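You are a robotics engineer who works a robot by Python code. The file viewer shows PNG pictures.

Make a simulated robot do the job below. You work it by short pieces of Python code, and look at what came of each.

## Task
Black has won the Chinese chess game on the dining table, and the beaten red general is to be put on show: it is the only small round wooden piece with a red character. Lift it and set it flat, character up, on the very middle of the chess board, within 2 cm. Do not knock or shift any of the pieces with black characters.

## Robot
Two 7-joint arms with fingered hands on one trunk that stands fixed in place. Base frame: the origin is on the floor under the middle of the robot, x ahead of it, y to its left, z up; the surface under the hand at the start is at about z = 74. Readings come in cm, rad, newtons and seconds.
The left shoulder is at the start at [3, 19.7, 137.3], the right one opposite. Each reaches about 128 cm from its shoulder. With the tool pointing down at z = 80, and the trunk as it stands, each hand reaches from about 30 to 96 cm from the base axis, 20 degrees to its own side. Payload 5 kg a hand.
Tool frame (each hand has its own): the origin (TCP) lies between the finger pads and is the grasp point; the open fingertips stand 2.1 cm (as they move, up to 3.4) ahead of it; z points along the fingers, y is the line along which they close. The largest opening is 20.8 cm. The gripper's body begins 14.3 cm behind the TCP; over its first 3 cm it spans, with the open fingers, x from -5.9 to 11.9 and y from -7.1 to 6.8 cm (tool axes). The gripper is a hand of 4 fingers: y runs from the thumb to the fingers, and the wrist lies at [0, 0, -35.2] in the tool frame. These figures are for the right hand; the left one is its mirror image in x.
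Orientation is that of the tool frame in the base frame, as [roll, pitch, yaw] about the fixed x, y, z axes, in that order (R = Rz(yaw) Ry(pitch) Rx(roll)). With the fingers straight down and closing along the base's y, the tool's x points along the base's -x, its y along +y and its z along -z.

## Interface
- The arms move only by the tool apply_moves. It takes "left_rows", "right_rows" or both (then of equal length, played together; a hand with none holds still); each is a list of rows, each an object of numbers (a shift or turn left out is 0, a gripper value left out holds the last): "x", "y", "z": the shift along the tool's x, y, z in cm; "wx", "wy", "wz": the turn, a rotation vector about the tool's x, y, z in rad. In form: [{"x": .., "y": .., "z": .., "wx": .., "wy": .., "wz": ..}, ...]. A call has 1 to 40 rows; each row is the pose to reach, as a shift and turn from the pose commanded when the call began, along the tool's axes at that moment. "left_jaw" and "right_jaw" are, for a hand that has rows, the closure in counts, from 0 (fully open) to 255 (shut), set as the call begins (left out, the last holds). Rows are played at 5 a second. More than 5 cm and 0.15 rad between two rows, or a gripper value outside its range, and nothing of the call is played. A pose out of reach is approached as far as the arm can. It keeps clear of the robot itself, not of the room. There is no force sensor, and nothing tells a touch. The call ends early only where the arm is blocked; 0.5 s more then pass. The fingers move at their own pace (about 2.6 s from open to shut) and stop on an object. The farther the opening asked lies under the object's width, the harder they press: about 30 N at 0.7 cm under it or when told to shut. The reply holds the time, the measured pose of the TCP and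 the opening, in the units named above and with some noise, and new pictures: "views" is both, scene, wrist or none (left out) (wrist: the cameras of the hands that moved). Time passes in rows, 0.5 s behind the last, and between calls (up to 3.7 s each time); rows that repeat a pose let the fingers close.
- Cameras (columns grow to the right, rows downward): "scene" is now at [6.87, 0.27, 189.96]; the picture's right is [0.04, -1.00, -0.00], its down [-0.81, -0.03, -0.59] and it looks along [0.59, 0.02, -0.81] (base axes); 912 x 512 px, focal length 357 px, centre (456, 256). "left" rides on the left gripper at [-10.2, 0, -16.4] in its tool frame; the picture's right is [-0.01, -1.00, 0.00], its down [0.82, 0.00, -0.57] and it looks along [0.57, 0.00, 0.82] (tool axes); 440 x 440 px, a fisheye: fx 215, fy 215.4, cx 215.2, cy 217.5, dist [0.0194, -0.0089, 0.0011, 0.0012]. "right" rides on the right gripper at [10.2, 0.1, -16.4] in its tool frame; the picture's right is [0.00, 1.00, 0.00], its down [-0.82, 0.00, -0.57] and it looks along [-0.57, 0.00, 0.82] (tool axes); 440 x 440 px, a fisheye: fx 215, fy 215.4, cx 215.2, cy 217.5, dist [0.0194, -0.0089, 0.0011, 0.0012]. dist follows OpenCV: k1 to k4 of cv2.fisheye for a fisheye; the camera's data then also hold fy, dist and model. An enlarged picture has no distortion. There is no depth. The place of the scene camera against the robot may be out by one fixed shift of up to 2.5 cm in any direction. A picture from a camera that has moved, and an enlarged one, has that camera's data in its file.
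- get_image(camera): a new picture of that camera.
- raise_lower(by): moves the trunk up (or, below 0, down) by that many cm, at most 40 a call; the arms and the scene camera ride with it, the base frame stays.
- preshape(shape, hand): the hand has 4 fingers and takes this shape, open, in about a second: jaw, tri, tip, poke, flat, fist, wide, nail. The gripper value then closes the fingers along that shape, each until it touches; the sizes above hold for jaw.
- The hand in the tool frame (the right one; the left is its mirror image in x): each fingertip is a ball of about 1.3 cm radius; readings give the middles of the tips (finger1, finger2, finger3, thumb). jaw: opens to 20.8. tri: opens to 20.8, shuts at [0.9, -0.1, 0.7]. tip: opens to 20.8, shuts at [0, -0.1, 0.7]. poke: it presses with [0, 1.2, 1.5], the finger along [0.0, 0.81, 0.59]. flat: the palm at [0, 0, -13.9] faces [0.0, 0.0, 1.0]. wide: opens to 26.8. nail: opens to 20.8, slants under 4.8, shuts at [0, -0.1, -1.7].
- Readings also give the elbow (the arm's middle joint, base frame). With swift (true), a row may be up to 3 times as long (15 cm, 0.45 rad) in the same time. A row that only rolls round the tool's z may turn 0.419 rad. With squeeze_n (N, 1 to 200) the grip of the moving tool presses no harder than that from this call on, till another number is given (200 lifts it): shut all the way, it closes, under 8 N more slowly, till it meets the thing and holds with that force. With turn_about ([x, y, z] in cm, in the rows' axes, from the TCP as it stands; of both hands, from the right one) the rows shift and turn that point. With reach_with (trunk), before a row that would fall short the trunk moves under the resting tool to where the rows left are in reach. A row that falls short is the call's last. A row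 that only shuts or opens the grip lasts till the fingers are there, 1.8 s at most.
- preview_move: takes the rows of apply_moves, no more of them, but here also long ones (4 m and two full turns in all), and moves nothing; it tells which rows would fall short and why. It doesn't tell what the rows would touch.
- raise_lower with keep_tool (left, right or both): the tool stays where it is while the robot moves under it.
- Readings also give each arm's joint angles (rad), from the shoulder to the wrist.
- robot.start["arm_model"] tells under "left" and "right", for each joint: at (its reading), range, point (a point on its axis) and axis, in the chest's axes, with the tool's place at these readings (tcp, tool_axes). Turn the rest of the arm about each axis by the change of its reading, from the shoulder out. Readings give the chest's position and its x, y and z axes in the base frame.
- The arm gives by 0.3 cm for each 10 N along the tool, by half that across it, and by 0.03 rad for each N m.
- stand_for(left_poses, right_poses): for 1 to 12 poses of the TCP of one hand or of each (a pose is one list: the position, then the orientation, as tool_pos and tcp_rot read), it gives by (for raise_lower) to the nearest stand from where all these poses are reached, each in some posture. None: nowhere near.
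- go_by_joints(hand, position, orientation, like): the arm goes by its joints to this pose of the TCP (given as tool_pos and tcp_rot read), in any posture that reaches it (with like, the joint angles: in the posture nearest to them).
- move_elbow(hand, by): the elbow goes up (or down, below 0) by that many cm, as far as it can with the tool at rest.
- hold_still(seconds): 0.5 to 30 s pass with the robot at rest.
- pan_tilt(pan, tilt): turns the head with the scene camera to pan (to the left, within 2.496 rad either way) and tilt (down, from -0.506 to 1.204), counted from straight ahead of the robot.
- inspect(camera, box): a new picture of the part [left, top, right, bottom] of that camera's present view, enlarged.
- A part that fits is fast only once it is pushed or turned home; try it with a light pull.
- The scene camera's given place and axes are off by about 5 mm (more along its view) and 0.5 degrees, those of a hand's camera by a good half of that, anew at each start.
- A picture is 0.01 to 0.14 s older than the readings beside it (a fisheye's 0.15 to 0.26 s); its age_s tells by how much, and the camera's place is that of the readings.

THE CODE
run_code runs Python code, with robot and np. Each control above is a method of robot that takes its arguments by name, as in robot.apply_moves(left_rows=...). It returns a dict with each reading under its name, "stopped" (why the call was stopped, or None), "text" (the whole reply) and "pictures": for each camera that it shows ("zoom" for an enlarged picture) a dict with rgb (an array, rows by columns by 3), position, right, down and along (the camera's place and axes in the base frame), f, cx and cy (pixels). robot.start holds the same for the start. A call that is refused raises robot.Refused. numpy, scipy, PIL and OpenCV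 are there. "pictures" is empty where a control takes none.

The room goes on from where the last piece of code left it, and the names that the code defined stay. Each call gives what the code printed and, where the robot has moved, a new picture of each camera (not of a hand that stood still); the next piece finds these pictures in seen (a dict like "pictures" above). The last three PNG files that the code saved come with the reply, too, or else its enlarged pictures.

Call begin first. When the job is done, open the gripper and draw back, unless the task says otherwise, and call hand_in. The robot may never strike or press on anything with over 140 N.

Request:
begin()

```text
The code runs in /workdir/runs/start0.
time_s: 0.0
left_tool_pos: [73.84, 20.08, 97.15]
left_tcp_rot: [3.14, -0.001, -3.141]
left_grip_width: 20.79
left_shape: jaw
left_fingertips: [[-3.74, 11.7, 0.79], [0.01, 11.73, 0.8], [3.68, 11.67, 0.76], [0.01, -11.96, 0.63]]
left_joint angles: [-0.161, 0.887, -0.274, 1.597, -0.222, 0.681, 1.73]
left_elbow: [42.15, 23.99, 164.14]
right_tool_pos: [62.53, -31.71, 92.56]
right_tcp_rot: [3.14, -0.002, -3.142]
right_grip_width: 20.81
right_shape: jaw
right_fingertips: [[3.64, 11.62, 0.9], [-0.05, 11.57, 0.92], [-3.8, 11.62, 0.89], [0.06, -11.89, 0.62]]
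right_joint angles: [0.188, 0.745, -0.065, 1.895, -0.644, 0.504, -1.237]
right_elbow: [37.96, -37.4, 165.04]
trunk travel left (down, up): [-22.5, 26.5]
chest position: [0.56, 0.01, 137.05]
chest axes: [[1.0, 0.0004, -0.0045], [-0.0004, 1.0, 0.0005], [0.0045, -0.0005, 1.0]]
head pan, tilt: [0.038, 0.941]
at 0 s; pictures: scene, right, left
```

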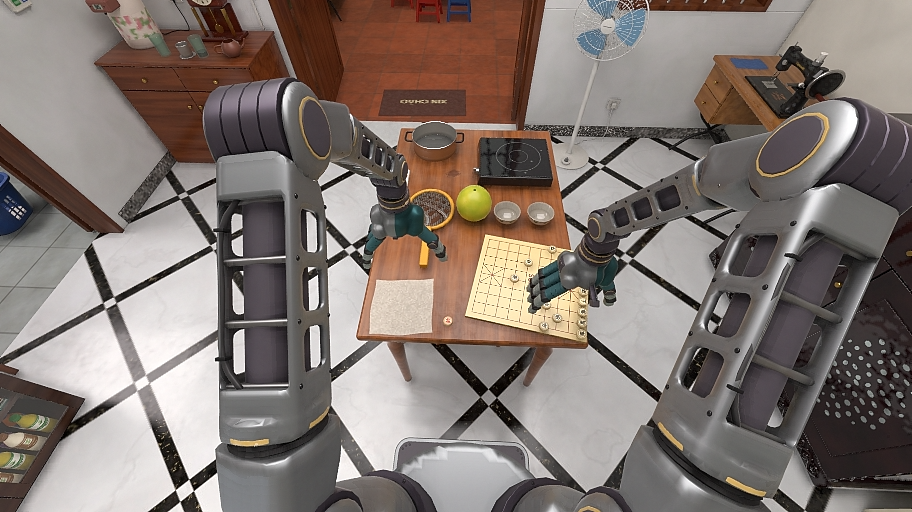

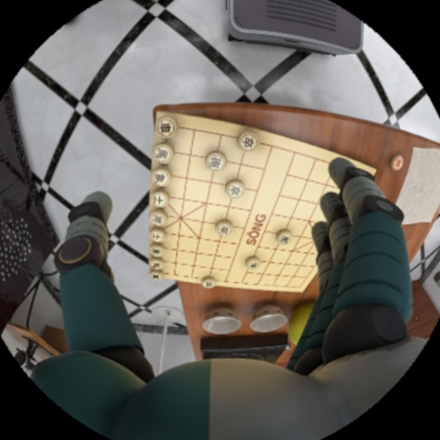

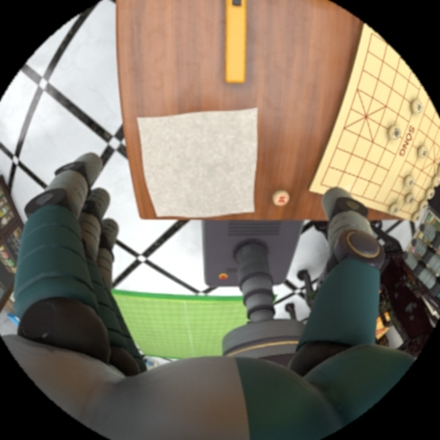

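```python
s=robot.start
print([k for k in s])
for k,v in s['pictures'].items():
    print(k,{a:b for a,b in v.items() if a!='rgb'})
r=robot.inspect(camera='scene',box=[430,220,610,350])
print({a:b for a,b in r['pictures']['zoom'].items() if a!='rgb'})
z1=r['pictures']['zoom']
r=robot.inspect(camera='scene',box=[418,296,478,346])
z2=r['pictures']['zoom']
print({a:b for a,b in z2.items() if a!='rgb'}, z2['rgb'].shape)
print(s['arm_model'])
```

```text
['stopped', 'text', 'time_s', 'left_tool_pos', 'left_tcp_rot', 'left_grip_width', 'left_shape', 'left_fingertips', 'left_joint angles', 'left_elbow', 'right_tool_pos', 'right_tcp_rot', 'right_grip_width', 'right_shape', 'right_fingertips', 'right_joint angles', 'right_elbow', 'trunk travel left (down, up)', 'chest position', 'chest axes', 'head pan, tilt', 'pictures', 'arm_model']
scene {'position': array([  6.87,   0.27, 189.96]), 'right': array([ 3.960e-02, -9.992e-01, -7.000e-04]), 'down': array([-0.81  , -0.0317, -0.5856]), 'along': array([ 0.5851,  0.0237, -0.8106]), 'f': 357.4, 'cx': 456.0, 'cy': 256.0, 'age_s': 0.023}
right {'position': array([ 52.29, -31.62, 109.04]), 'right': array([2.8e-03, 1.0e+00, 7.0e-04]), 'down': array([ 0.8209, -0.0027,  0.5712]), 'along': array([ 0.5712, -0.001 , -0.8209]), 'f': 215.0, 'cx': 215.2, 'cy': 217.5, 'fy': 215.4, 'dist': array([ 0.0194, -0.0089,  0.0011,  0.0012]), 'model': 'fisheye', 'age_s': 0.201}
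left {'position': array([ 84.04,  20.01, 113.65]), 'right': array([ 5.6e-03, -1.0e+00, -4.0e-04]), 'down': array([-0.8196, -0.0048,  0.5729]), 'along': array([-0.5729, -0.0028, -0.8196]), 'f': 215.0, 'cx': 215.2, 'cy': 217.5, 'fy': 215.4, 'dist': array([ 0.0194, -0.0089,  0.0011,  0.0012]), 'model': 'fisheye', 'age_s': 0.218}
{'position': array([  6.87,   0.27, 189.96]), 'right': array([ 3.960e-02, -9.992e-01, -7.000e-04]), 'down': array([-0.81  , -0.0317, -0.5856]), 'along': array([ 0.5851,  0.0237, -0.8106]), 'f': 1407.6, 'cx': 203.9, 'cy': 141.8, 'age_s': 0.023}
{'position': array([  6.87,   0.27, 189.96]), 'right': array([ 3.960e-02, -9.992e-01, -7.000e-04]), 'down': array([-0.81  , -0.0317, -0.5856]), 'along': array([ 0.5851,  0.0237, -0.8106]), 'f': 3659.9, 'cx': 537.9, 'cy': -409.6, 'age_s': 0.023} (512, 912, 3)
{'left': {'at': [-0.16022, 0.8861, -0.27332, 1.59645, -0.22218, 0.68103, 1.72927], 'range': [[-2.25147, 2.25147], [-1.46608, 2.05949], [-2.56563, 2.56563], [0.03491, 2.56563], [-2.86234, 2.86234], [-2.00713, 2.00713], [-3.00197, 3.00197]], 'point': [[2.46, 13.64, -16.54], [2.38, 19.76, 0.17], [13.32, 21.21, 9.36], [41.62, 24.18, 27.53], [53.85, 23.19, 19.29], [72.7, 20.2, -3.89], [72.76, 20.2, -10.89]], 'axis': [[-0.0042, 0.3434, 0.9392], [0.161, 0.9272, -0.3382], [-0.7618, -0.1011, -0.6399], [-0.0144, 0.9901, -0.1394], [-0.6279, 0.0995, 0.7719], [0.1574, 0.9875, 0.0007], [-0.0079, 0.0006, 1.0]], 'slides': [False, False, False, False, False, False, False], 'tcp': [72.98, 20.18, -39.1], 'tool_axes': [[-1.0, -0.0004, -0.0079], [-0.0004, 1.0, -0.0006], [0.0079, -0.0006, -1.0]]}, 'right': {'at': [0.18832, 0.74526, -0.06528, 1.8949, -0.64472, 0.5037, -1.23674], 'range': [[-2.25147, 2.25147], [-1.46608, 2.05949], [-2.56563, 2.56563], [0.03491, 2.56563], [-2.86234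, 2.86234], [-2.00713, 2.00713], [-3.00197, 3.00197]], 'point': [[2.46, -13.52, -16.53], [2.38, -19.62, 0.19], [11.9, -24.94, 9.52], [37.18, -37.18, 28.26], [47.41, -36.4, 17.63], [61.32, -31.64, -8.56], [61.37, -31.64, -15.56]], 'axis': [[0.0042, 0.3424, -0.9395], [0.1857, 0.9229, 0.3372], [0.6633, -0.3709, 0.6499], [0.2326, 0.9277, 0.292], [0.463, 0.1584, -0.8721], [-0.3282, 0.9446, -0.0026], [0.0082, 0.0001, -1.0]], 'slides': [False, False, False, False, False, False, False], 'tcp': [61.6, -31.64, -43.77], 'tool_axes': [[-1.0, -0.0004, -0.0082], [-0.0004, 1.0, 0.0], [0.0082, 0.0001, -1.0]]}}
at 0 s; pictures: 002_zoom.png, 003_zoom.png
```

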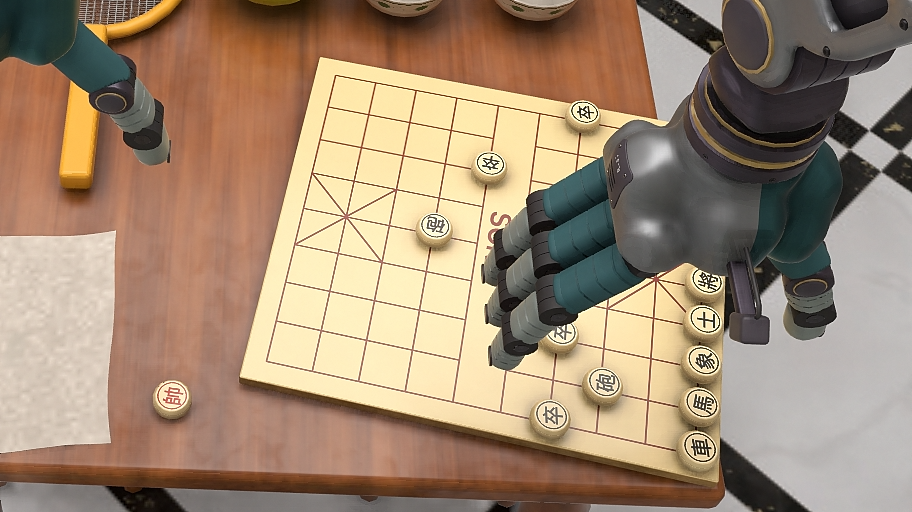

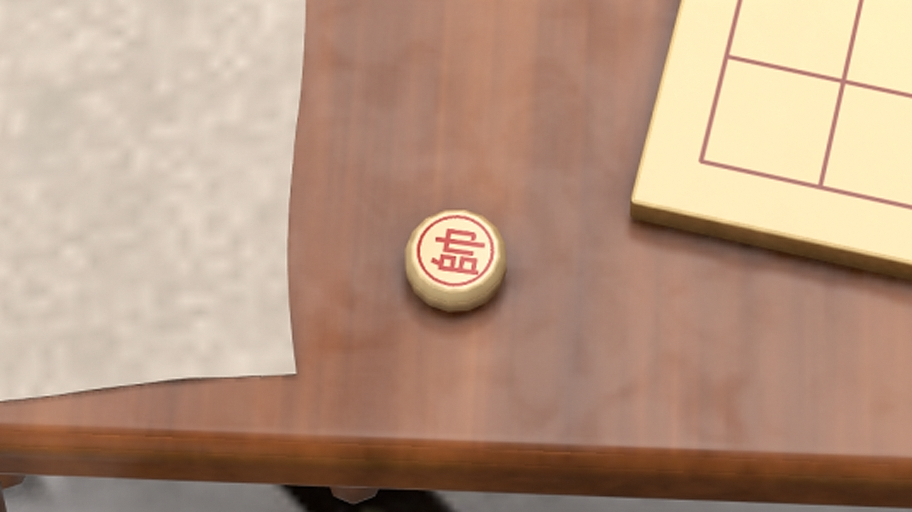

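```python
import cv2
from PIL import Image
from scipy.spatial.transform import Rotation as Rot
def ray(p,u,v):
    if p.get('model')=='fisheye':
        K=np.array([[p['f'],0,p['cx']],[0,p['fy'],p['cy']],[0,0,1.]])
        x,y=cv2.fisheye.undistortPoints(np.array([[[u,v]]],float),K,np.array(p['dist'],float))[0,0]
    else:
        x=(u-p['cx'])/p['f']; y=(v-p['cy'])/p.get('fy',p['f'])
    d=x*np.array(p['right'])+y*np.array(p['down'])+np.array(p['along'])
    return np.array(p['position'],float),d/np.linalg.norm(d)
def onz(p,u,v,z):
    o,d=ray(p,u,v); return o+d*(z-o[2])/d[2]
def proj(p,X):
    d=np.array(X,float)-p['position']
    c=np.array([d@p['right'],d@p['down'],d@p['along']])
    if p.get('model')=='fisheye':
        r=np.hypot(c[0],c[1]); th=np.arctan2(r,c[2]); k=p['dist']
        td=th*(1+k[0]*th**2+k[1]*th**4+k[2]*th**6+k[3]*th**8)
        return np.array([p['cx']+p['f']*td*c[0]/r,p['cy']+p['fy']*td*c[1]/r])
    return np.array([p['cx']+p['f']*c[0]/c[2],p['cy']+p.get('fy',p['f'])*c[1]/c[2]])
def tri(rs):
    A=np.zeros((3,3));b=np.zeros(3)
    for o,d in rs:
        M=np.eye(3)-np.outer(d,d);A+=M;b+=M@o
    X=np.linalg.solve(A,b)
    return X,[round(float(np.linalg.norm(np.cross(X-o,d))),2) for o,d in rs]
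np.set_printoptions(precision=2,suppress=True)
print(onz(z2,457,250,75.8), onz(z1,172,396,75.8))
r=robot.inspect(camera='left',box=[245,160,335,230]); zl=r['pictures']['zoom']
r=robot.inspect(camera='right',box=[360,130,430,200]); zr=r['pictures']['zoom']
r=robot.inspect(camera='right',box=[140,100,390,310]); zr2=r['pictures']['zoom']
for z in (zl,zr,zr2): print({a:b for a,b in z.items() if a!='rgb'}, z['rgb'].shape)
```

```text
[61.48  5.26 75.8 ] [61.43  5.33 75.8 ]
{'position': array([ 84.04,  20.01, 113.65]), 'right': array([ 0.01, -1.  , -0.  ]), 'down': array([-0.82, -0.  ,  0.57]), 'along': array([-0.57, -0.  , -0.82]), 'f': 885.6, 'cx': -123.6, 'cy': 326.1, 'age_s': 0.218} (440, 440, 3)
{'position': array([ 52.29, -31.62, 109.04]), 'right': array([0., 1., 0.]), 'down': array([ 0.82, -0.  ,  0.57]), 'along': array([ 0.57, -0.  , -0.82]), 'f': 503.1, 'cx': -398.8, 'cy': 414.3, 'age_s': 0.201} (440, 440, 3)
{'position': array([ 52.29, -31.62, 109.04]), 'right': array([0., 1., 0.]), 'down': array([ 0.82, -0.  ,  0.57]), 'along': array([ 0.57, -0.  , -0.82]), 'f': 273.3, 'cx': 110.5, 'cy': 248.3, 'age_s': 0.201} (440, 440, 3)
at 0 s; pictures: 004_zoom.png, 005_zoom.png, 006_zoom.png
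```

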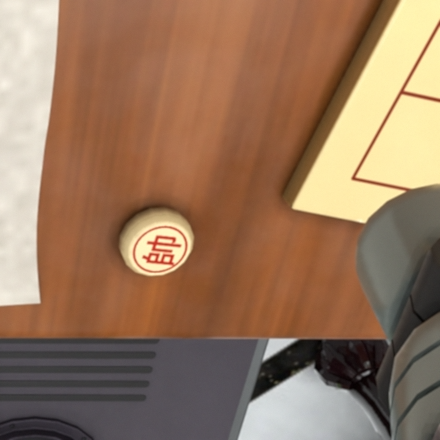

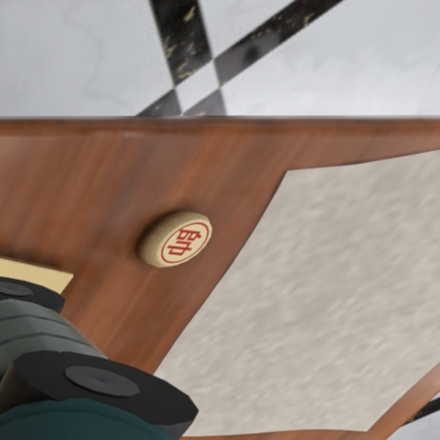

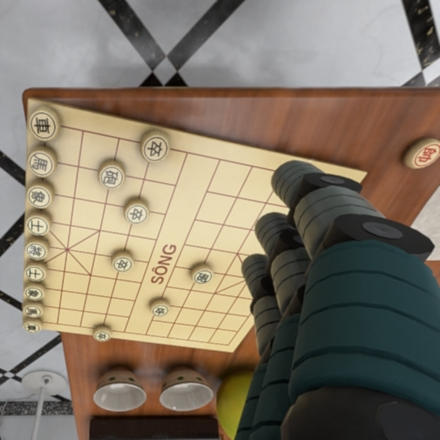

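```python
print(tri([ray(zl,160,249),ray(zr,185,243)]))
print(tri([ray(zl,160,249),ray(zr,185,243),ray(z2,457,250)]))
print('corner',tri([ray(zl,291,208),ray(zr,74,274)]),tri([ray(zl,291,208),ray(zr,74,274),ray(z2,631,203)]))
print('cloth',tri([ray(zl,40,303),ray(zr,287,170)]),tri([ray(zl,40,303),ray(zr,287,170),ray(z2,297,374)]))
for z in (75,75.5,76,76.5):
    print(z,onz(zl,160,249,z),onz(zr,185,243,z),onz(z2,457,250,z))
```

```text
(array([62.1 ,  6.09, 75.9 ]), [0.24, 0.24])
(array([61.86,  5.73, 75.74]), [0.37, 0.48, 0.56])
corner (array([64.25,  0.19, 75.68]), [0.27, 0.27]) (array([63.99, -0.18, 75.52]), [0.39, 0.51, 0.56])
cloth (array([57.98, 11.26, 74.4 ]), [0.17, 0.17]) (array([57.76, 10.94, 74.27]), [0.32, 0.41, 0.53])
75 [61.83  5.67 75.  ] [62.19  7.31 75.  ] [61.86  5.3  75.  ]
75.5 [62.12  5.86 75.5 ] [62.04  6.74 75.5 ] [61.62  5.28 75.5 ]
76 [62.4   6.04 76.  ] [61.89  6.17 76.  ] [61.38  5.25 76.  ]
76.5 [62.69  6.23 76.5 ] [61.75  5.59 76.5 ] [61.15  5.23 76.5 ]
at 0 s; pictures: none, as the robot has not moved
```

```python
last=dict(robot.start)
def pose(h,r=None):
    r=r or last
    return np.array(r[h+'_tool_pos'],float),Rot.from_euler('xyz',r[h+'_tcp_rot']).as_matrix()
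cmd={h:pose(h) for h in ('left','right')}
def Rdown(yaw_deg):
    return Rot.from_euler('z',yaw_deg,degrees=True).as_matrix()@np.diag([-1.,1,-1])
cmd={h:(cmd[h][0],Rdown(0)) for h in cmd}
def show(r,h):
    print('stopped',r['stopped'],'| t',r['time_s'],'|',h,r[h+'_tool_pos'],r[h+'_tcp_rot'],'w',r[h+'_grip_width'],'\n tips',r[h+'_fingertips'],'\n q',r[h+'_joint angles'],'elbow',r[h+'_elbow'])
def rows_to(h,p,R=None,step=3.0,astep=0.1,hold=0,start=None):
    p0,R0=start or cmd[h]
    R=R0 if R is None else R
    dp=R0.T@(np.array(p,float)-p0); w=Rot.from_matrix(R0.T@R).as_rotvec()
    n=int(max(1,np.ceil(np.linalg.norm(dp)/step),np.ceil(np.linalg.norm(w)/astep)))
    rows=[dict(zip(('x','y','z','wx','wy','wz'),map(float,np.r_[dp,w]*(i/n)))) for i in range(1,n+1)]
    return rows+[rows[-1]]*hold,R
def move(h,p,R=None,step=3.0,astep=0.1,hold=0,jaw=None,views='none',**kw):
    global last
    rows,R=rows_to(h,p,R,step,astep,hold)
    a={h+'_rows':rows,'views':views}
    if jaw is not None: a[h+'_jaw']=int(jaw)
    r=robot.apply_moves(**a,**kw); last=r
    cmd[h]=(np.array(p,float),R)
    show(r,h)
    if r['stopped'] or np.linalg.norm(pose(h)[0]-cmd[h][0])>0.7: print('!!',r['text'])
    return r
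r=move('right',[56,-48,108])
r=robot.inspect(camera='scene',box=[440,225,620,345]); zb=r['pictures']['zoom']
```

```text
stopped None | t 2.9 | right [55.74, -48.31, 108.19] [3.14, -0.003, -3.14] w 20.81 
 tips [[3.64, 11.62, 0.9], [-0.05, 11.57, 0.92], [-3.8, 11.62, 0.89], [0.06, -11.89, 0.62]] 
 q [0.476, 0.393, 0.044, 1.92, -0.504, 0.738, -1.648] elbow [22.78, -43.88, 173.81]
at 3 s; pictures: scene, right, 008_zoom.png
```

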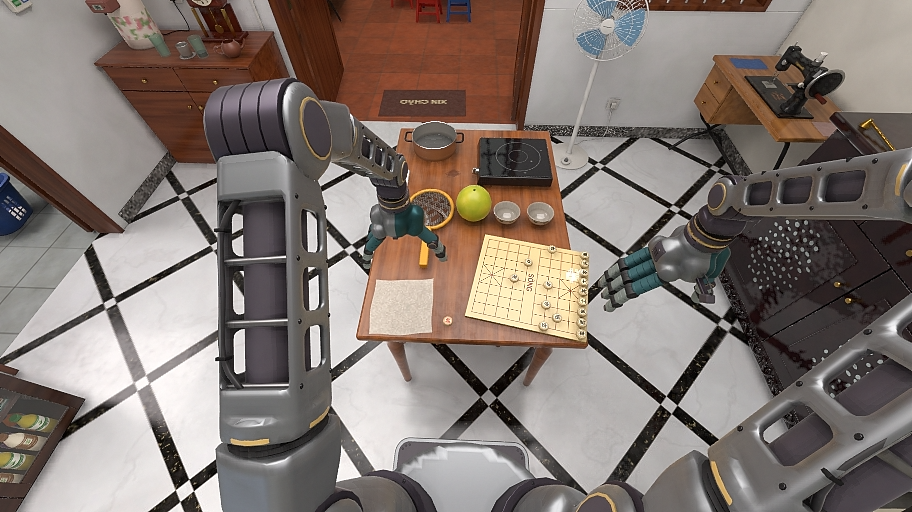

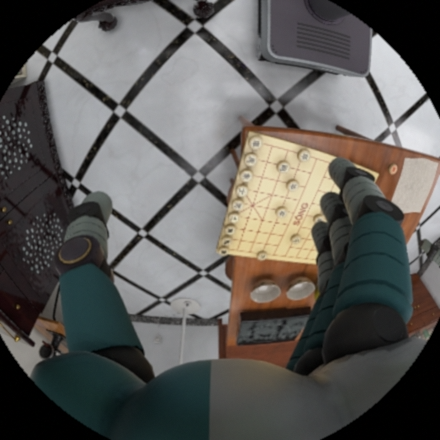

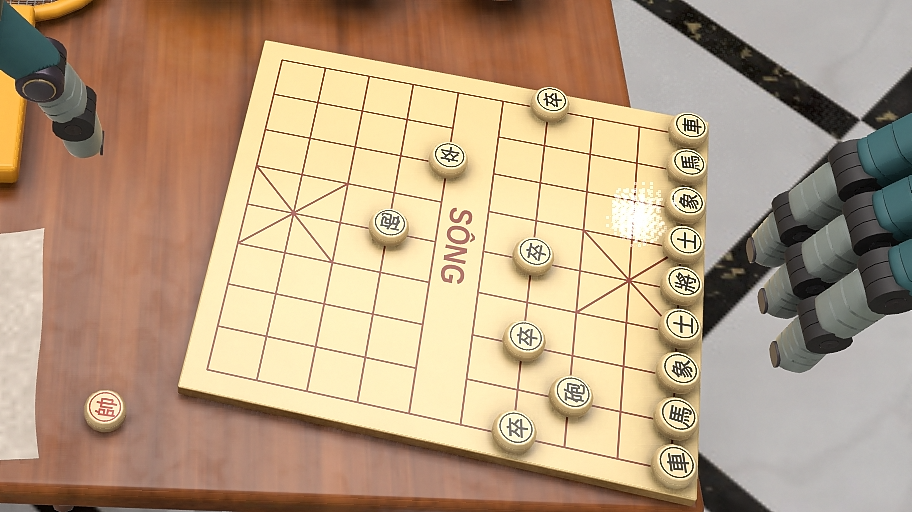

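```python
zB=75.5
cs=[onz(zb,*uv,zB) for uv in [(265,41),(178,387),(696,499),(709,116)]]
print(cs,np.mean(cs,0))
pa=[onz(zb,293,213,zB),onz(zb,630,280,zB)];print(pa,np.mean(pa,0),np.linalg.norm(pa[0]-pa[1]))
C=np.mean(pa,0);print(proj(zb,C))
blk={'c1':(389,224),'s1':(449,158),'s2':(534,254),'s3':(524,339),'c2':(572,393),'s4':(514,428),'s5':(551,101)}
for k,uv in blk.items():
    X=onz(zb,*uv,zB+1.7);print(k,X,(X-C)[:2],np.linalg.norm((X-C)[:2]))
print('red',onz(zb,105,408,75.8))
print('diam',np.linalg.norm(onz(z2,405,262,75.1)-onz(z2,507,262,75.1)))
print(tri([ray(zr2,164,265),ray(zb,457,246)]))
print(tri([ray(zr2,68,248),ray(zb,630,280)]))
```

```text
[array([100.84,  -8.1 ,  75.5 ]), array([63.63, -0.6 , 75.5 ]), array([ 55.48, -41.66,  75.5 ]), array([ 93.38, -49.42,  75.5 ])] [ 78.33 -24.94  75.5 ]
[array([ 81.12, -10.42,  75.5 ]), array([ 75.34, -39.43,  75.5 ])] [ 78.23 -24.93  75.5 ] 29.5740131156414
[459.   245.81]
c1 [ 79.19 -18.63  77.2 ] [0.96 6.29] 6.367670754119166
s1 [ 86.45 -24.43  77.2 ] [8.23 0.5 ] 8.243226529570112
s2 [ 76.6  -30.95  77.2 ] [-1.62 -6.03] 6.243102923156442
s3 [ 68.29 -29.2   77.2 ] [-9.94 -4.28] 10.8195286720863
c2 [ 63.49 -32.56  77.2 ] [-14.74  -7.64] 16.601272689618177
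s4 [ 60.21 -27.54  77.2 ] [-18.01  -2.61] 18.201439158683286
s5 [ 93.28 -34.38  77.2 ] [15.05 -9.45] 17.771471048770497
red [61.36  5.32 75.8 ]
diam 3.486883723758655
(array([ 76.3 , -24.09,  78.64]), [0.04, 0.04])
(array([ 70.64, -36.71,  82.94]), [0.23, 0.23])
at 3 s; pictures: none, as the robot has not moved
```

```python
r=move('left',[66,42,106])
r=robot.preshape(shape='nail',hand='right'); last=r; show(r,'right')
for j in (150,195):
    r=move('right',cmd['right'][0],jaw=j,hold=8)
r=robot.inspect(camera='scene',box=[570,190,770,350])
```

```text
stopped None | t 5.8 | left [65.7, 42.41, 106.48] [3.14, 0.001, -3.141] w 20.79 
 tips [[-3.74, 11.7, 0.79], [0.01, 11.73, 0.8], [3.68, 11.67, 0.76], [0.01, -11.96, 0.63]] 
 q [0.087, 0.583, -0.295, 1.726, -0.25, 0.75, 1.419] elbow [32.71, 36.35, 171.32]
stopped None | t 6.8 | right [55.73, -48.39, 108.27] [3.14, -0.003, -3.142] w 20.81 
 tips [[3.66, 16.21, -1.78], [-0.05, 11.57, 0.92], [-3.74, 16.21, -1.72], [0.0, -12.04, 0.62]] 
 q [0.476, 0.393, 0.044, 1.92, -0.503, 0.74, -1.649] elbow [22.78, -43.88, 173.81]
stopped None | t 11.6 | right [55.84, -48.26, 108.08] [3.14, -0.003, -3.142] w 8.47 
 tips [[3.6, 16.41, -1.96], [0.02, 5.5, 0.84], [-3.73, 16.36, -2.02], [-0.03, -5.73, 0.5]] 
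 q [0.476, 0.394, 0.044, 1.918, -0.503, 0.738, -1.649] elbow [23.12, -43.86, 173.59]
stopped None | t 14.6 | right [55.86, -48.3, 108.11] [3.14, -0.003, -3.142] w 4.83 
 tips [[3.6, 16.41, -1.96], [-0.01, 3.71, -1.4], [-3.68, 16.4, -1.94], [0.02, -3.9, -1.72]] 
 q [0.476, 0.394, 0.044, 1.918, -0.503, 0.74, -1.649] elbow [23.12, -43.86, 173.59]
at 15 s; pictures: scene, right, left, 014_zoom.png
```

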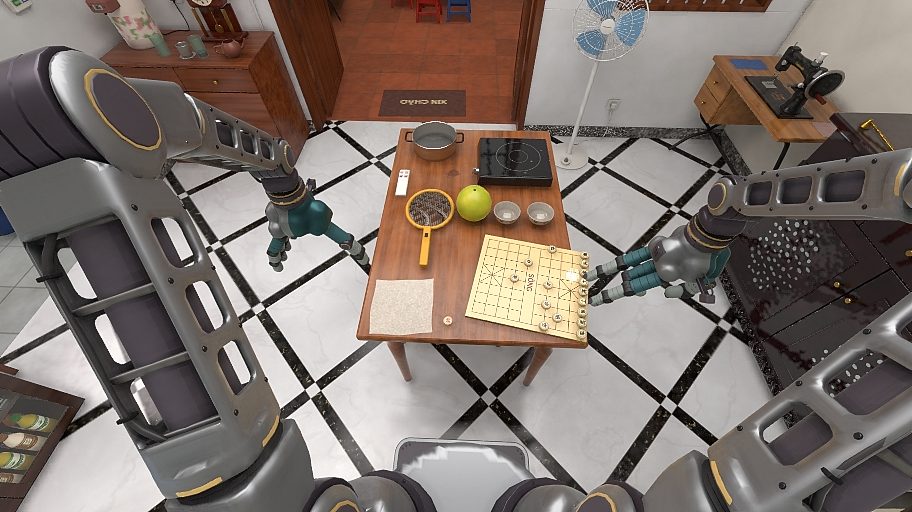

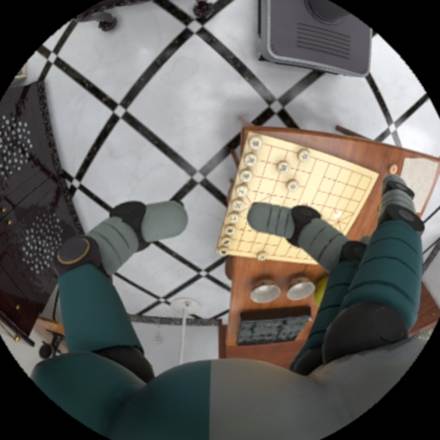

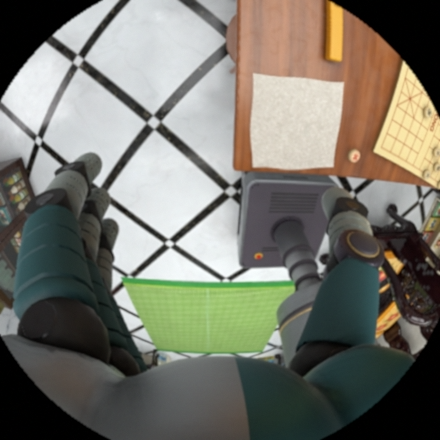

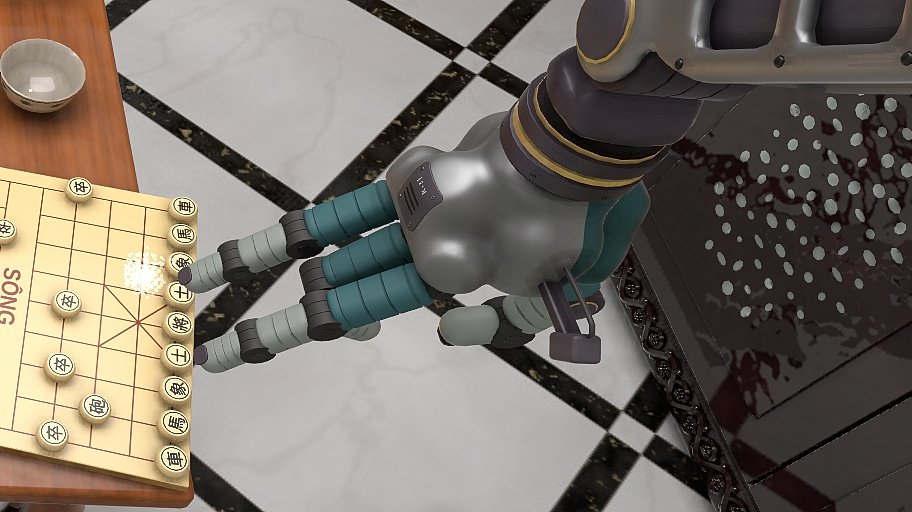

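```python
r=robot.inspect(camera='right',box=[110,150,330,290]); 
r=move('right',cmd['right'][0],jaw=208,hold=4)
r=robot.preshape(shape='tip',hand='right'); last=r; show(r,'right')
r=move('right',cmd['right'][0],jaw=195,hold=12)
r=robot.inspect(camera='right',box=[110,130,330,290]); 
r=robot.inspect(camera='scene',box=[590,240,730,330])
```

```text
stopped None | t 16.1 | right [55.86, -48.3, 108.11] [3.14, -0.003, -3.142] w 3.66 
 tips [[3.71, 16.26, -1.93], [0.02, 3.15, -1.69], [-3.65, 16.4, -2.07], [0.01, -3.54, -1.8]] 
 q [0.476, 0.394, 0.044, 1.918, -0.503, 0.74, -1.649] elbow [23.12, -43.86, 173.59]
stopped None | t 17.1 | right [55.86, -48.3, 108.1] [3.14, -0.003, -3.142] w 19.7 
 tips [[3.71, 16.26, -1.93], [-0.05, 11.54, 0.96], [-3.65, 16.4, -2.07], [-0.02, -11.54, 0.79]] 
 q [0.476, 0.394, 0.044, 1.918, -0.503, 0.74, -1.649] elbow [23.12, -43.86, 173.59]
stopped None | t 22.8 | right [55.86, -48.3, 108.11] [3.14, -0.003, -3.142] w 4.87 
 tips [[3.74, 16.46, -1.99], [-0.04, 3.7, 0.86], [-3.67, 16.42, -1.99], [-0.01, -3.99, 0.61]] 
 q [0.476, 0.394, 0.044, 1.918, -0.503, 0.74, -1.649] elbow [23.12, -43.86, 173.59]
at 23 s; pictures: scene, 016_zoom.png, 020_zoom.png, 021_zoom.png
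```

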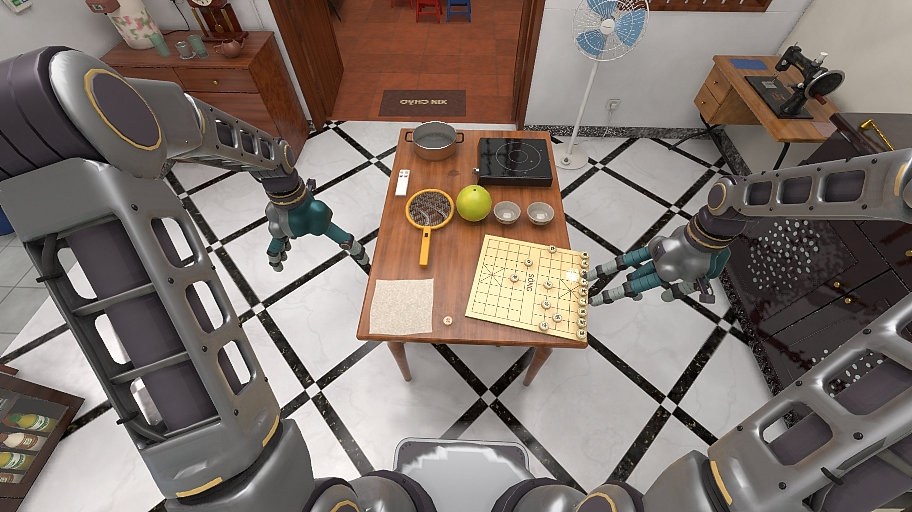

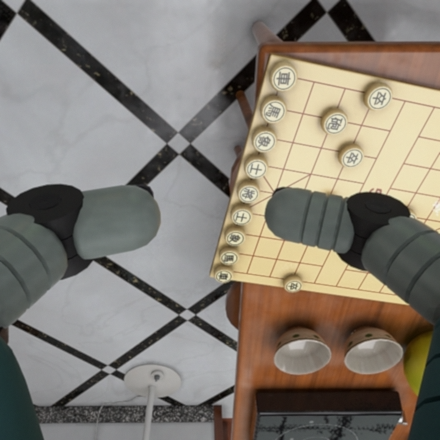

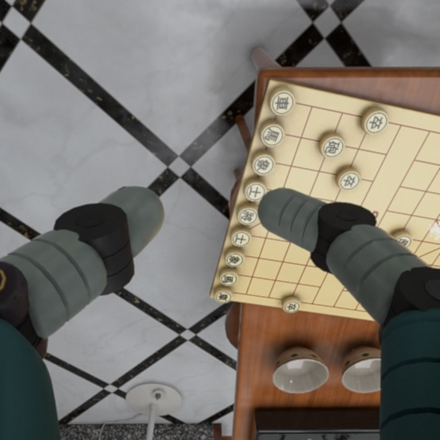

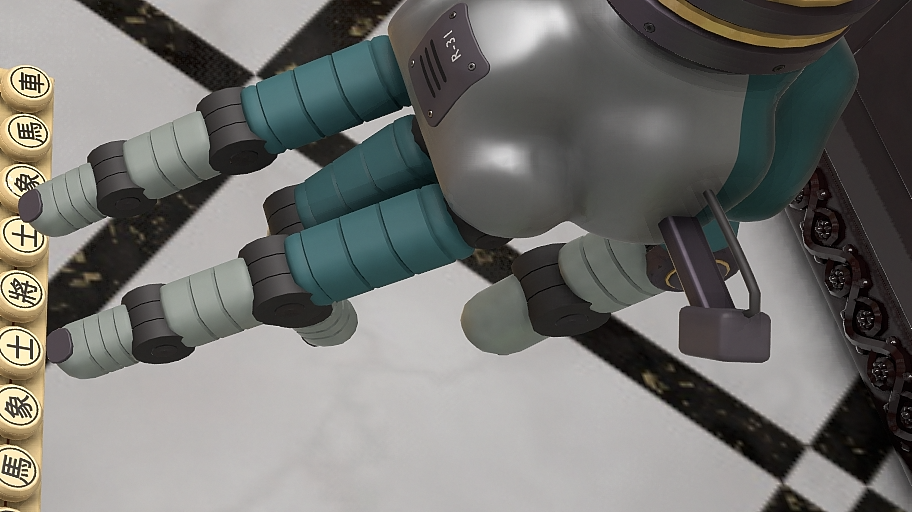

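```python
R50=Rdown(48)
p0,R0=cmd['right']
def rel(p,R):
    return dict(zip(('x','y','z','wx','wy','wz'),map(float,np.r_[R0.T@(np.array(p,float)-p0),Rot.from_matrix(R0.T@R).as_rotvec()])))
pv=robot.preview_move(right_rows=[rel([62,5.8,95],R50),rel([62,5.8,76.5],R50),rel([62,5.8,88],R50),rel([78.3,-24.8,88],R50),rel([78.3,-24.8,78],R50)])
print(pv['text'])
```

```text
every row is in reach
right fingertips at the last pose, as now bent (base frame): [[63.4, -16.5, 80.2], [75.4, -22.3, 77.3], [68.4, -11.0, 80.2], [81.1, -27.4, 77.6]]
at 23 s; pictures: scene
```

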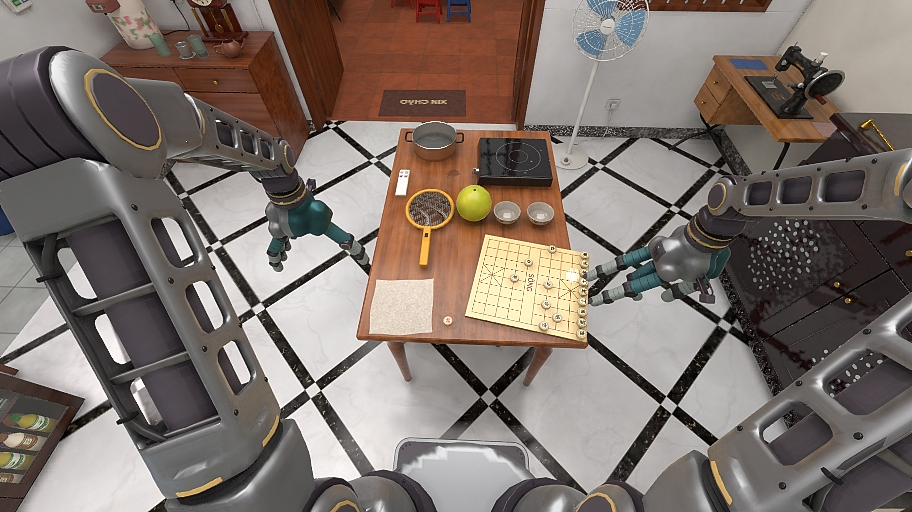

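```python
cmd['right']=(pose('right')[0],cmd['right'][1])
r=move('right',[78.3,-24.8,95],R50,hold=2)
r=move('right',[78.3,-24.8,86],R50,step=2,hold=3)
A=robot.get_image(camera='right')['pictures']['right']
zA=robot.inspect(camera='right',box=[130,80,310,260])['pictures']['zoom']
print(proj(zA,[78.3,-24.8,75.5]))
```

```text
stopped None | t 26.7 | right [78.19, -24.49, 95.08] [-3.14, 0.002, -2.303] w 4.87 
 tips [[3.74, 16.46, -1.99], [-0.04, 3.7, 0.86], [-3.67, 16.42, -1.99], [-0.01, -3.99, 0.61]] 
 q [0.223, 0.955, 0.209, 1.436, -0.717, 0.853, -2.007] elbow [43.72, -35.76, 156.95]
stopped None | t 28.6 | right [78.34, -24.39, 86.06] [-3.14, 0.002, -2.303] w 4.87 
 tips [[3.74, 16.46, -1.99], [-0.04, 3.7, 0.86], [-3.67, 16.42, -1.99], [-0.01, -3.99, 0.61]] 
 q [0.236, 1.089, 0.171, 1.382, -0.756, 0.764, -1.991] elbow [46.28, -35.08, 151.56]
[204.06 232.45]
at 29 s; pictures: scene, right, 028_zoom.png
```

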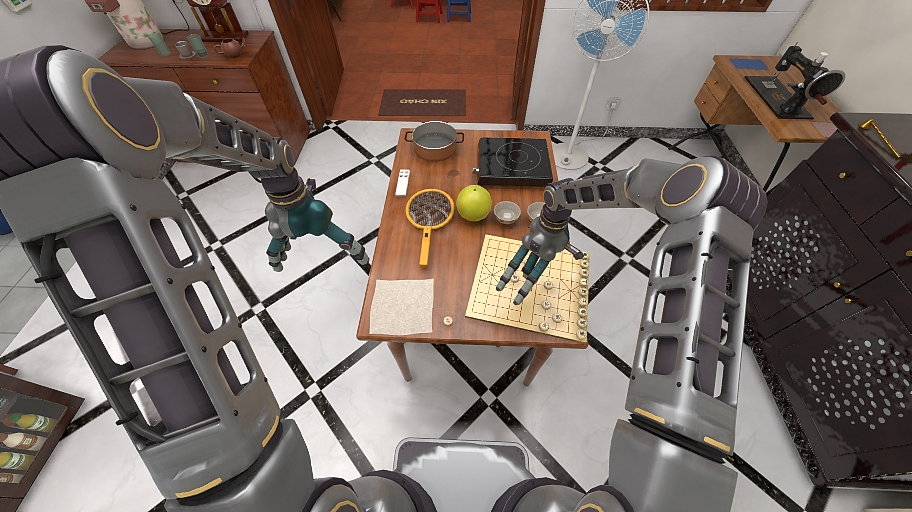

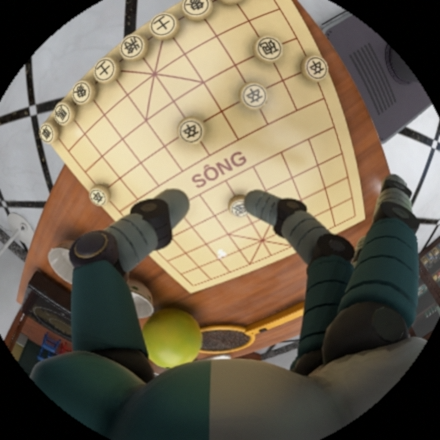

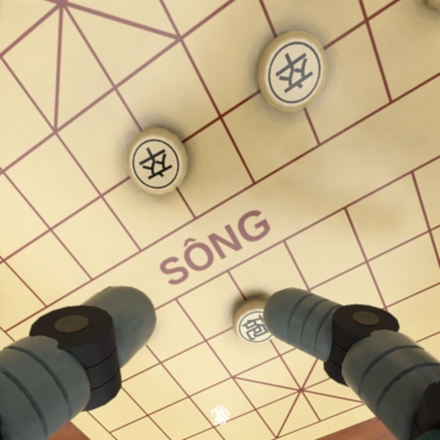

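```python
for z in (75.3,75.6,75.9):
    a,b=onz(zA,62,3,z),onz(zA,301,390,z); c,d=onz(zA,196,216,z),onz(zA,233,271,z)
    print(z,a,b,(a+b)/2,np.linalg.norm(a-b),(c+d)/2)
r=move('right',[72,-9,88],R50,step=3,hold=3)
B=robot.get_image(camera='right')['pictures']['right']
zB2=robot.inspect(camera='right',box=[60,10,280,230])['pictures']['zoom']
r=move('right',[62,5.8,86],R50,step=3,hold=3)
zP1=robot.inspect(camera='right',box=[160,110,270,220])['pictures']['zoom']
print(proj(zP1,[62,5.8,75.8]))
```

```text
75.3 [ 75.61 -38.23  75.3 ] [81.56 -9.15 75.3 ] [ 78.59 -23.69  75.3 ] 29.680617869363104 [ 78.36 -23.63  75.3 ]
75.6 [ 75.57 -38.16  75.6 ] [81.45 -9.4  75.6 ] [ 78.51 -23.78  75.6 ] 29.35192885641335 [ 78.29 -23.72  75.6 ]
75.9 [ 75.52 -38.09  75.9 ] [81.34 -9.66 75.9 ] [ 78.43 -23.87  75.9 ] 29.023239843463582 [ 78.21 -23.81  75.9 ]
stopped None | t 31.3 | right [71.99, -8.44, 88.21] [-3.14, 0.002, -2.303] w 4.87 
 tips [[3.74, 16.46, -1.99], [-0.04, 3.7, 0.86], [-3.67, 16.42, -1.99], [-0.01, -3.99, 0.61]] 
 q [0.003, 1.049, 0.124, 1.597, -0.785, 0.674, -1.684] elbow [46.86, -26.01, 156.29]
stopped None | t 33.4 | right [61.83, 6.18, 85.92] [-3.138, 0.0, -2.303] w 4.87 
 tips [[3.74, 16.46, -1.99], [-0.04, 3.7, 0.86], [-3.67, 16.42, -1.99], [-0.01, -3.99, 0.61]] 
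 q [-0.267, 1.103, 0.056, 1.756, -0.827, 0.538, -1.344] elbow [46.08, -14.55, 158.09]
[205.52 233.63]
at 33 s; pictures: scene, right, 032_zoom.png, 034_zoom.png
```

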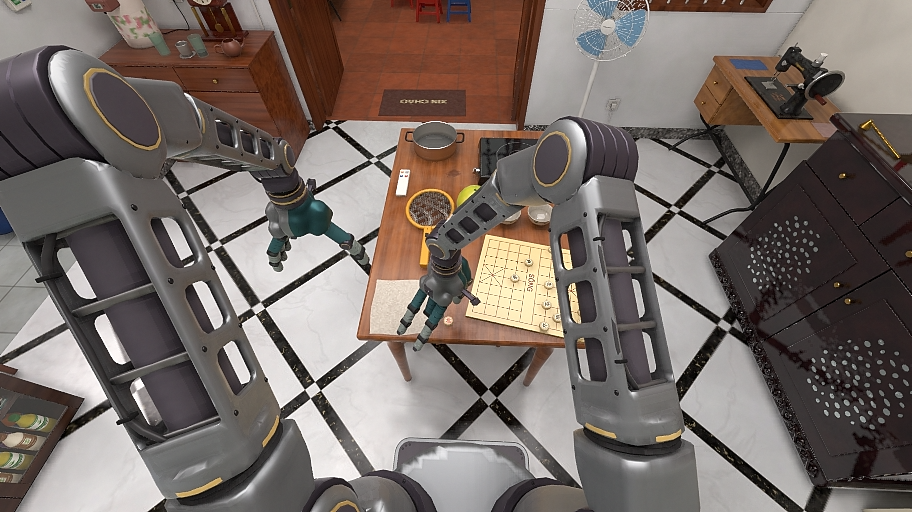

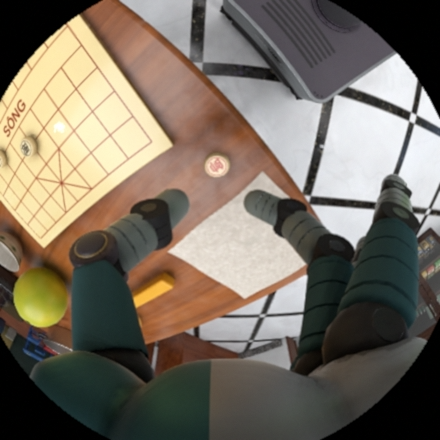

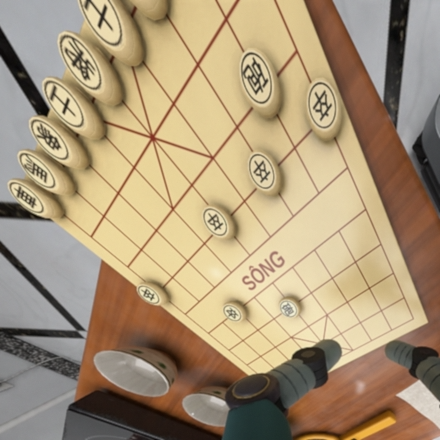

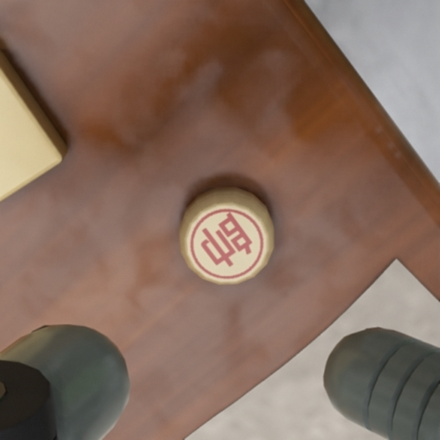

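```python
p,R=pose('right')
for t in last['right_fingertips']: print(t,proj(zP1,p+R@np.array(t)))
print('tcp',proj(zP1,p))
print('piece',tri([ray(zP1,226,243),ray(zr,185,243)]),tri([ray(zP1,226,243),ray(zr,185,243),ray(zl,160,249)]))
print('cloth',tri([ray(zP1,396,259),ray(zr,287,170)]),tri([ray(zP1,396,259),ray(zr,287,170),ray(zl,40,303)]))
print('corner',tri([ray(zP1,62,159),ray(zr,74,274)]),tri([ray(zP1,62,159),ray(zr,74,274),ray(zl,291,208)]))
print('palace',tri([ray(zA,62,3),ray(zB2,152,138)]))
print('s2',tri([ray(zA,156,164),ray(zB2,216,221)]))
print('s3',tri([ray(zA,294,72),ray(zB2,262,171)]))
for z in (75.5,75.8,76.1): print(onz(zP1,226,243,z))
r=move('right',[62,5.8,80.5],R50,step=1.5,hold=3)
zP2=robot.inspect(camera='right',box=[160,130,270,240])['pictures']['zoom']
```

```text
[3.74, 16.46, -1.99] [1026.36  278.02]
[-0.04, 3.7, 0.86] [355.45 370.22]
[-3.67, 16.42, -1.99] [853.61 547.31]
[-0.01, -3.99, 0.61] [ 58.3  375.16]
tcp [213.03 386.78]
piece (array([61.88,  6.62, 75.58]), [0.13, 0.13]) (array([61.96,  6.27, 75.82]), [0.39, 0.07, 0.44])
cloth (array([57.82, 12.02, 73.92]), [0.12, 0.12]) (array([57.86, 11.45, 74.41]), [0.39, 0.03, 0.37])
corner (array([64.06,  0.66, 75.36]), [0.08, 0.08]) (array([64.15,  0.38, 75.57]), [0.36, 0.12, 0.46])
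palace (array([ 75.47, -38.08,  76.01]), [0.04, 0.04])
s2 (array([ 77.07, -30.02,  77.21]), [0.12, 0.12])
s3 (array([ 68.84, -28.35,  77.11]), [0.1, 0.1])
[61.77  6.64 75.5 ]
[61.69  6.55 75.8 ]
[61.61  6.46 76.1 ]
stopped None | t 34.9 | right [61.74, 6.04, 80.48] [-3.14, 0.002, -2.303] w 4.87 
 tips [[3.74, 16.46, -1.99], [-0.04, 3.7, 0.86], [-3.67, 16.42, -1.99], [-0.01, -3.99, 0.61]] 
 q [-0.267, 1.199, 0.019, 1.707, -0.857, 0.478, -1.321] elbow [47.36, -12.89, 153.96]
at 35 s; pictures: scene, right, 037_zoom.png
```

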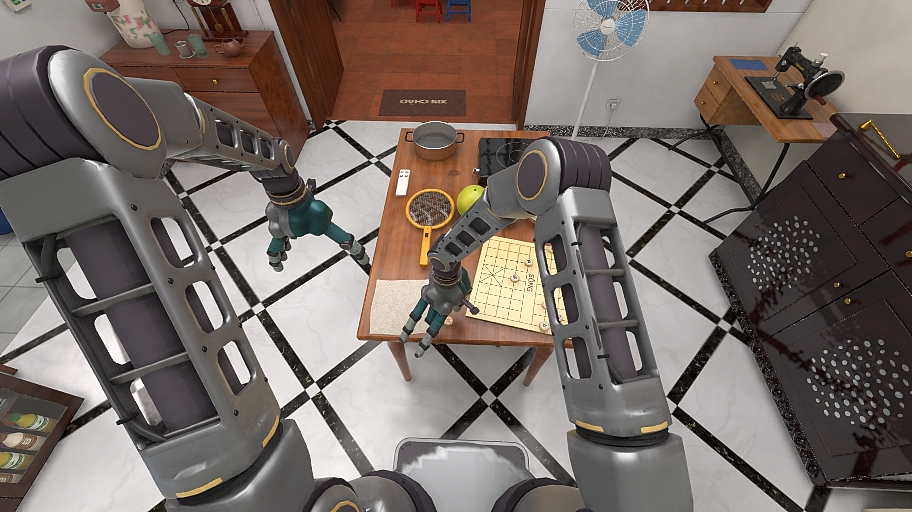

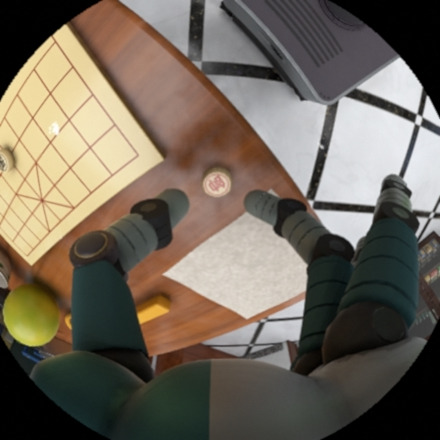

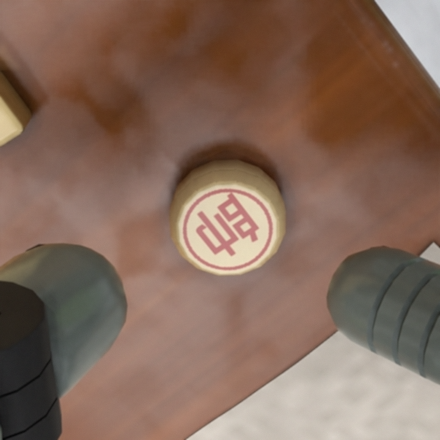

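```python
def fix(z):
    z=dict(z); z['position']=np.array(z['position'])-0.38*np.array(z['right'])-0.12*np.array(z['down']); return z
p,R=pose('right')
for t in last['right_fingertips'][1::2]: print(t,proj(fix(zP2),p+R@np.array(t)))
print(tri([ray(fix(zP1),226,243),ray(fix(zP2),228,229),ray(fix(zr),185,243)]))
for z in (75.5,75.8,76.1): print(onz(fix(zP1),226,243,z),onz(fix(zP2),228,229,z))
print('diam',np.linalg.norm(onz(fix(zP2),171,218,75)-onz(fix(zP2),286,218,75)))
print('cloth',tri([ray(fix(zP1),396,259),ray(fix(zr),287,170),ray(fix(zP2),433,243)]))
print('corner',tri([ray(fix(zP1),62,159),ray(fix(zr),74,274),ray(fix(zP2),23,130)]))
```

```text
[-0.04, 3.7, 0.86] [380.72 292.22]
[-0.01, -3.99, 0.61] [ 74.18 297.88]
(array([61.95,  6.21, 75.57]), [0.06, 0.08, 0.05])
[61.97  6.29 75.5 ] [62.03  6.17 75.5 ]
[61.89  6.2  75.8 ] [61.93  6.06 75.8 ]
[61.81  6.12 76.1 ] [61.84  5.95 76.1 ]
diam 3.458534372491773
cloth (array([57.92, 11.67, 73.82]), [0.04, 0.08, 0.1])
corner (array([64.13,  0.24, 75.41]), [0.09, 0.12, 0.13])
at 35 s; pictures: none, as the robot has not moved
```

```python
def go(p,R=None,**kw):
    # target given in measured coordinates
    cmd['right']=(pose('right')[0],cmd['right'][1])
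    return move('right',p,R,**kw)
r=go([61.98,6.2,77.5],step=1.0,hold=3)
zP3=robot.inspect(camera='right',box=[160,140,270,250])['pictures']['zoom']
r=go([61.98,6.2,76.35],step=0.4,hold=3)
zP4=robot.inspect(camera='right',box=[160,140,270,250])['pictures']['zoom']
r=robot.inspect(camera='left',box=[300,110,410,200])
```

```text
stopped None | t 36.2 | right [62.08, 6.21, 77.66] [-3.14, 0.0, -2.303] w 4.87 
 tips [[3.74, 16.46, -1.99], [-0.04, 3.7, 0.86], [-3.67, 16.42, -1.99], [-0.01, -3.99, 0.61]] 
 q [-0.262, 1.255, 0.007, 1.665, -0.869, 0.459, -1.316] elbow [48.1, -12.21, 151.36]
stopped None | t 37.7 | right [62.08, 6.35, 76.26] [-3.14, 0.0, -2.303] w 4.91 
 tips [[3.74, 16.46, -1.99], [0.0, 3.73, 0.83], [-3.67, 16.42, -1.99], [-0.01, -3.99, 0.61]] 
 q [-0.26, 1.278, 0.0, 1.653, -0.874, 0.447, -1.312] elbow [48.98, -11.75, 150.22]
at 38 s; pictures: scene, right, 040_zoom.png, 042_zoom.png, 043_zoom.png
```

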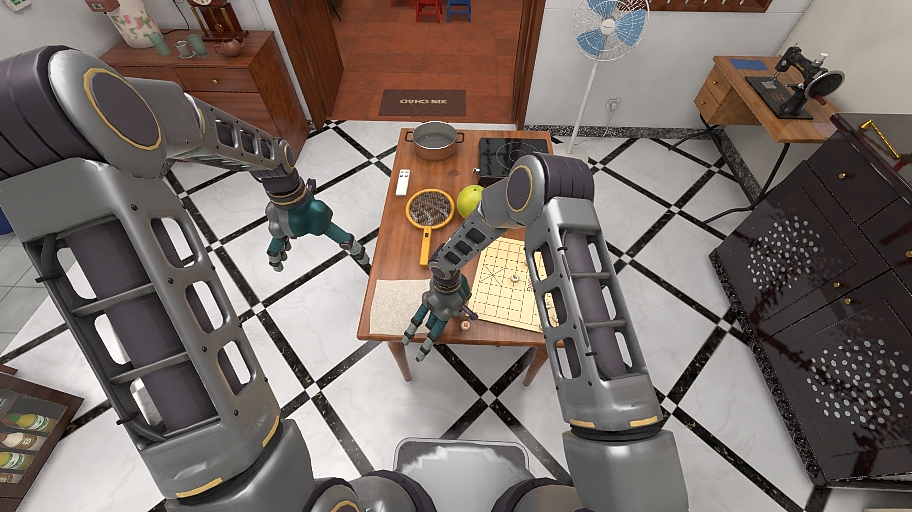

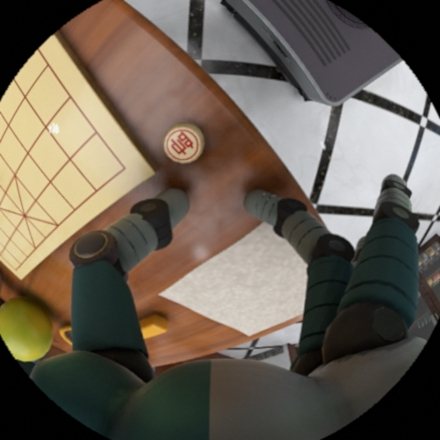

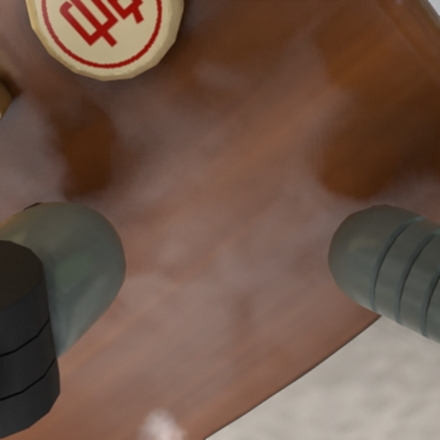

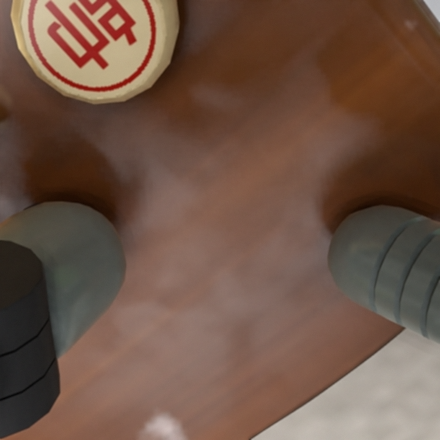

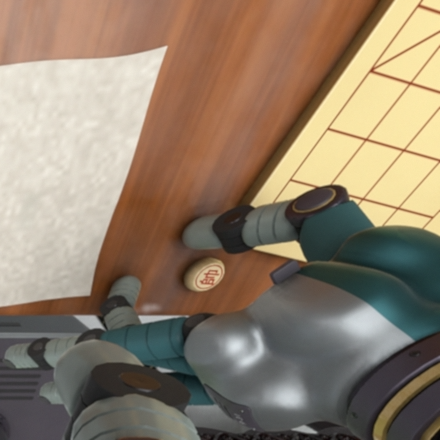

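```python
S=seen['right']
print(onz(fix(S),183,145,75.65),onz(fix(zP4),95,22,75.65))
r=go([61.98,6.2,84],step=1.5,hold=3)
zQ=robot.inspect(camera='right',box=[120,70,260,210])['pictures']['zoom']
zS=robot.inspect(camera='scene',box=[420,225,600,345])['pictures']['zoom']
```

```text
[60.49  0.13 75.65] [60.39  0.05 75.65]
stopped None | t 39.6 | right [62.02, 6.05, 83.8] [-3.14, 0.002, -2.303] w 4.91 
 tips [[3.74, 16.46, -1.99], [0.0, 3.73, 0.83], [-3.67, 16.42, -1.99], [-0.01, -3.99, 0.61]] 
 q [-0.262, 1.141, 0.045, 1.733, -0.845, 0.517, -1.335] elbow [46.78, -13.88, 156.07]
at 40 s; pictures: scene, right, 046_zoom.png, 047_zoom.png
```

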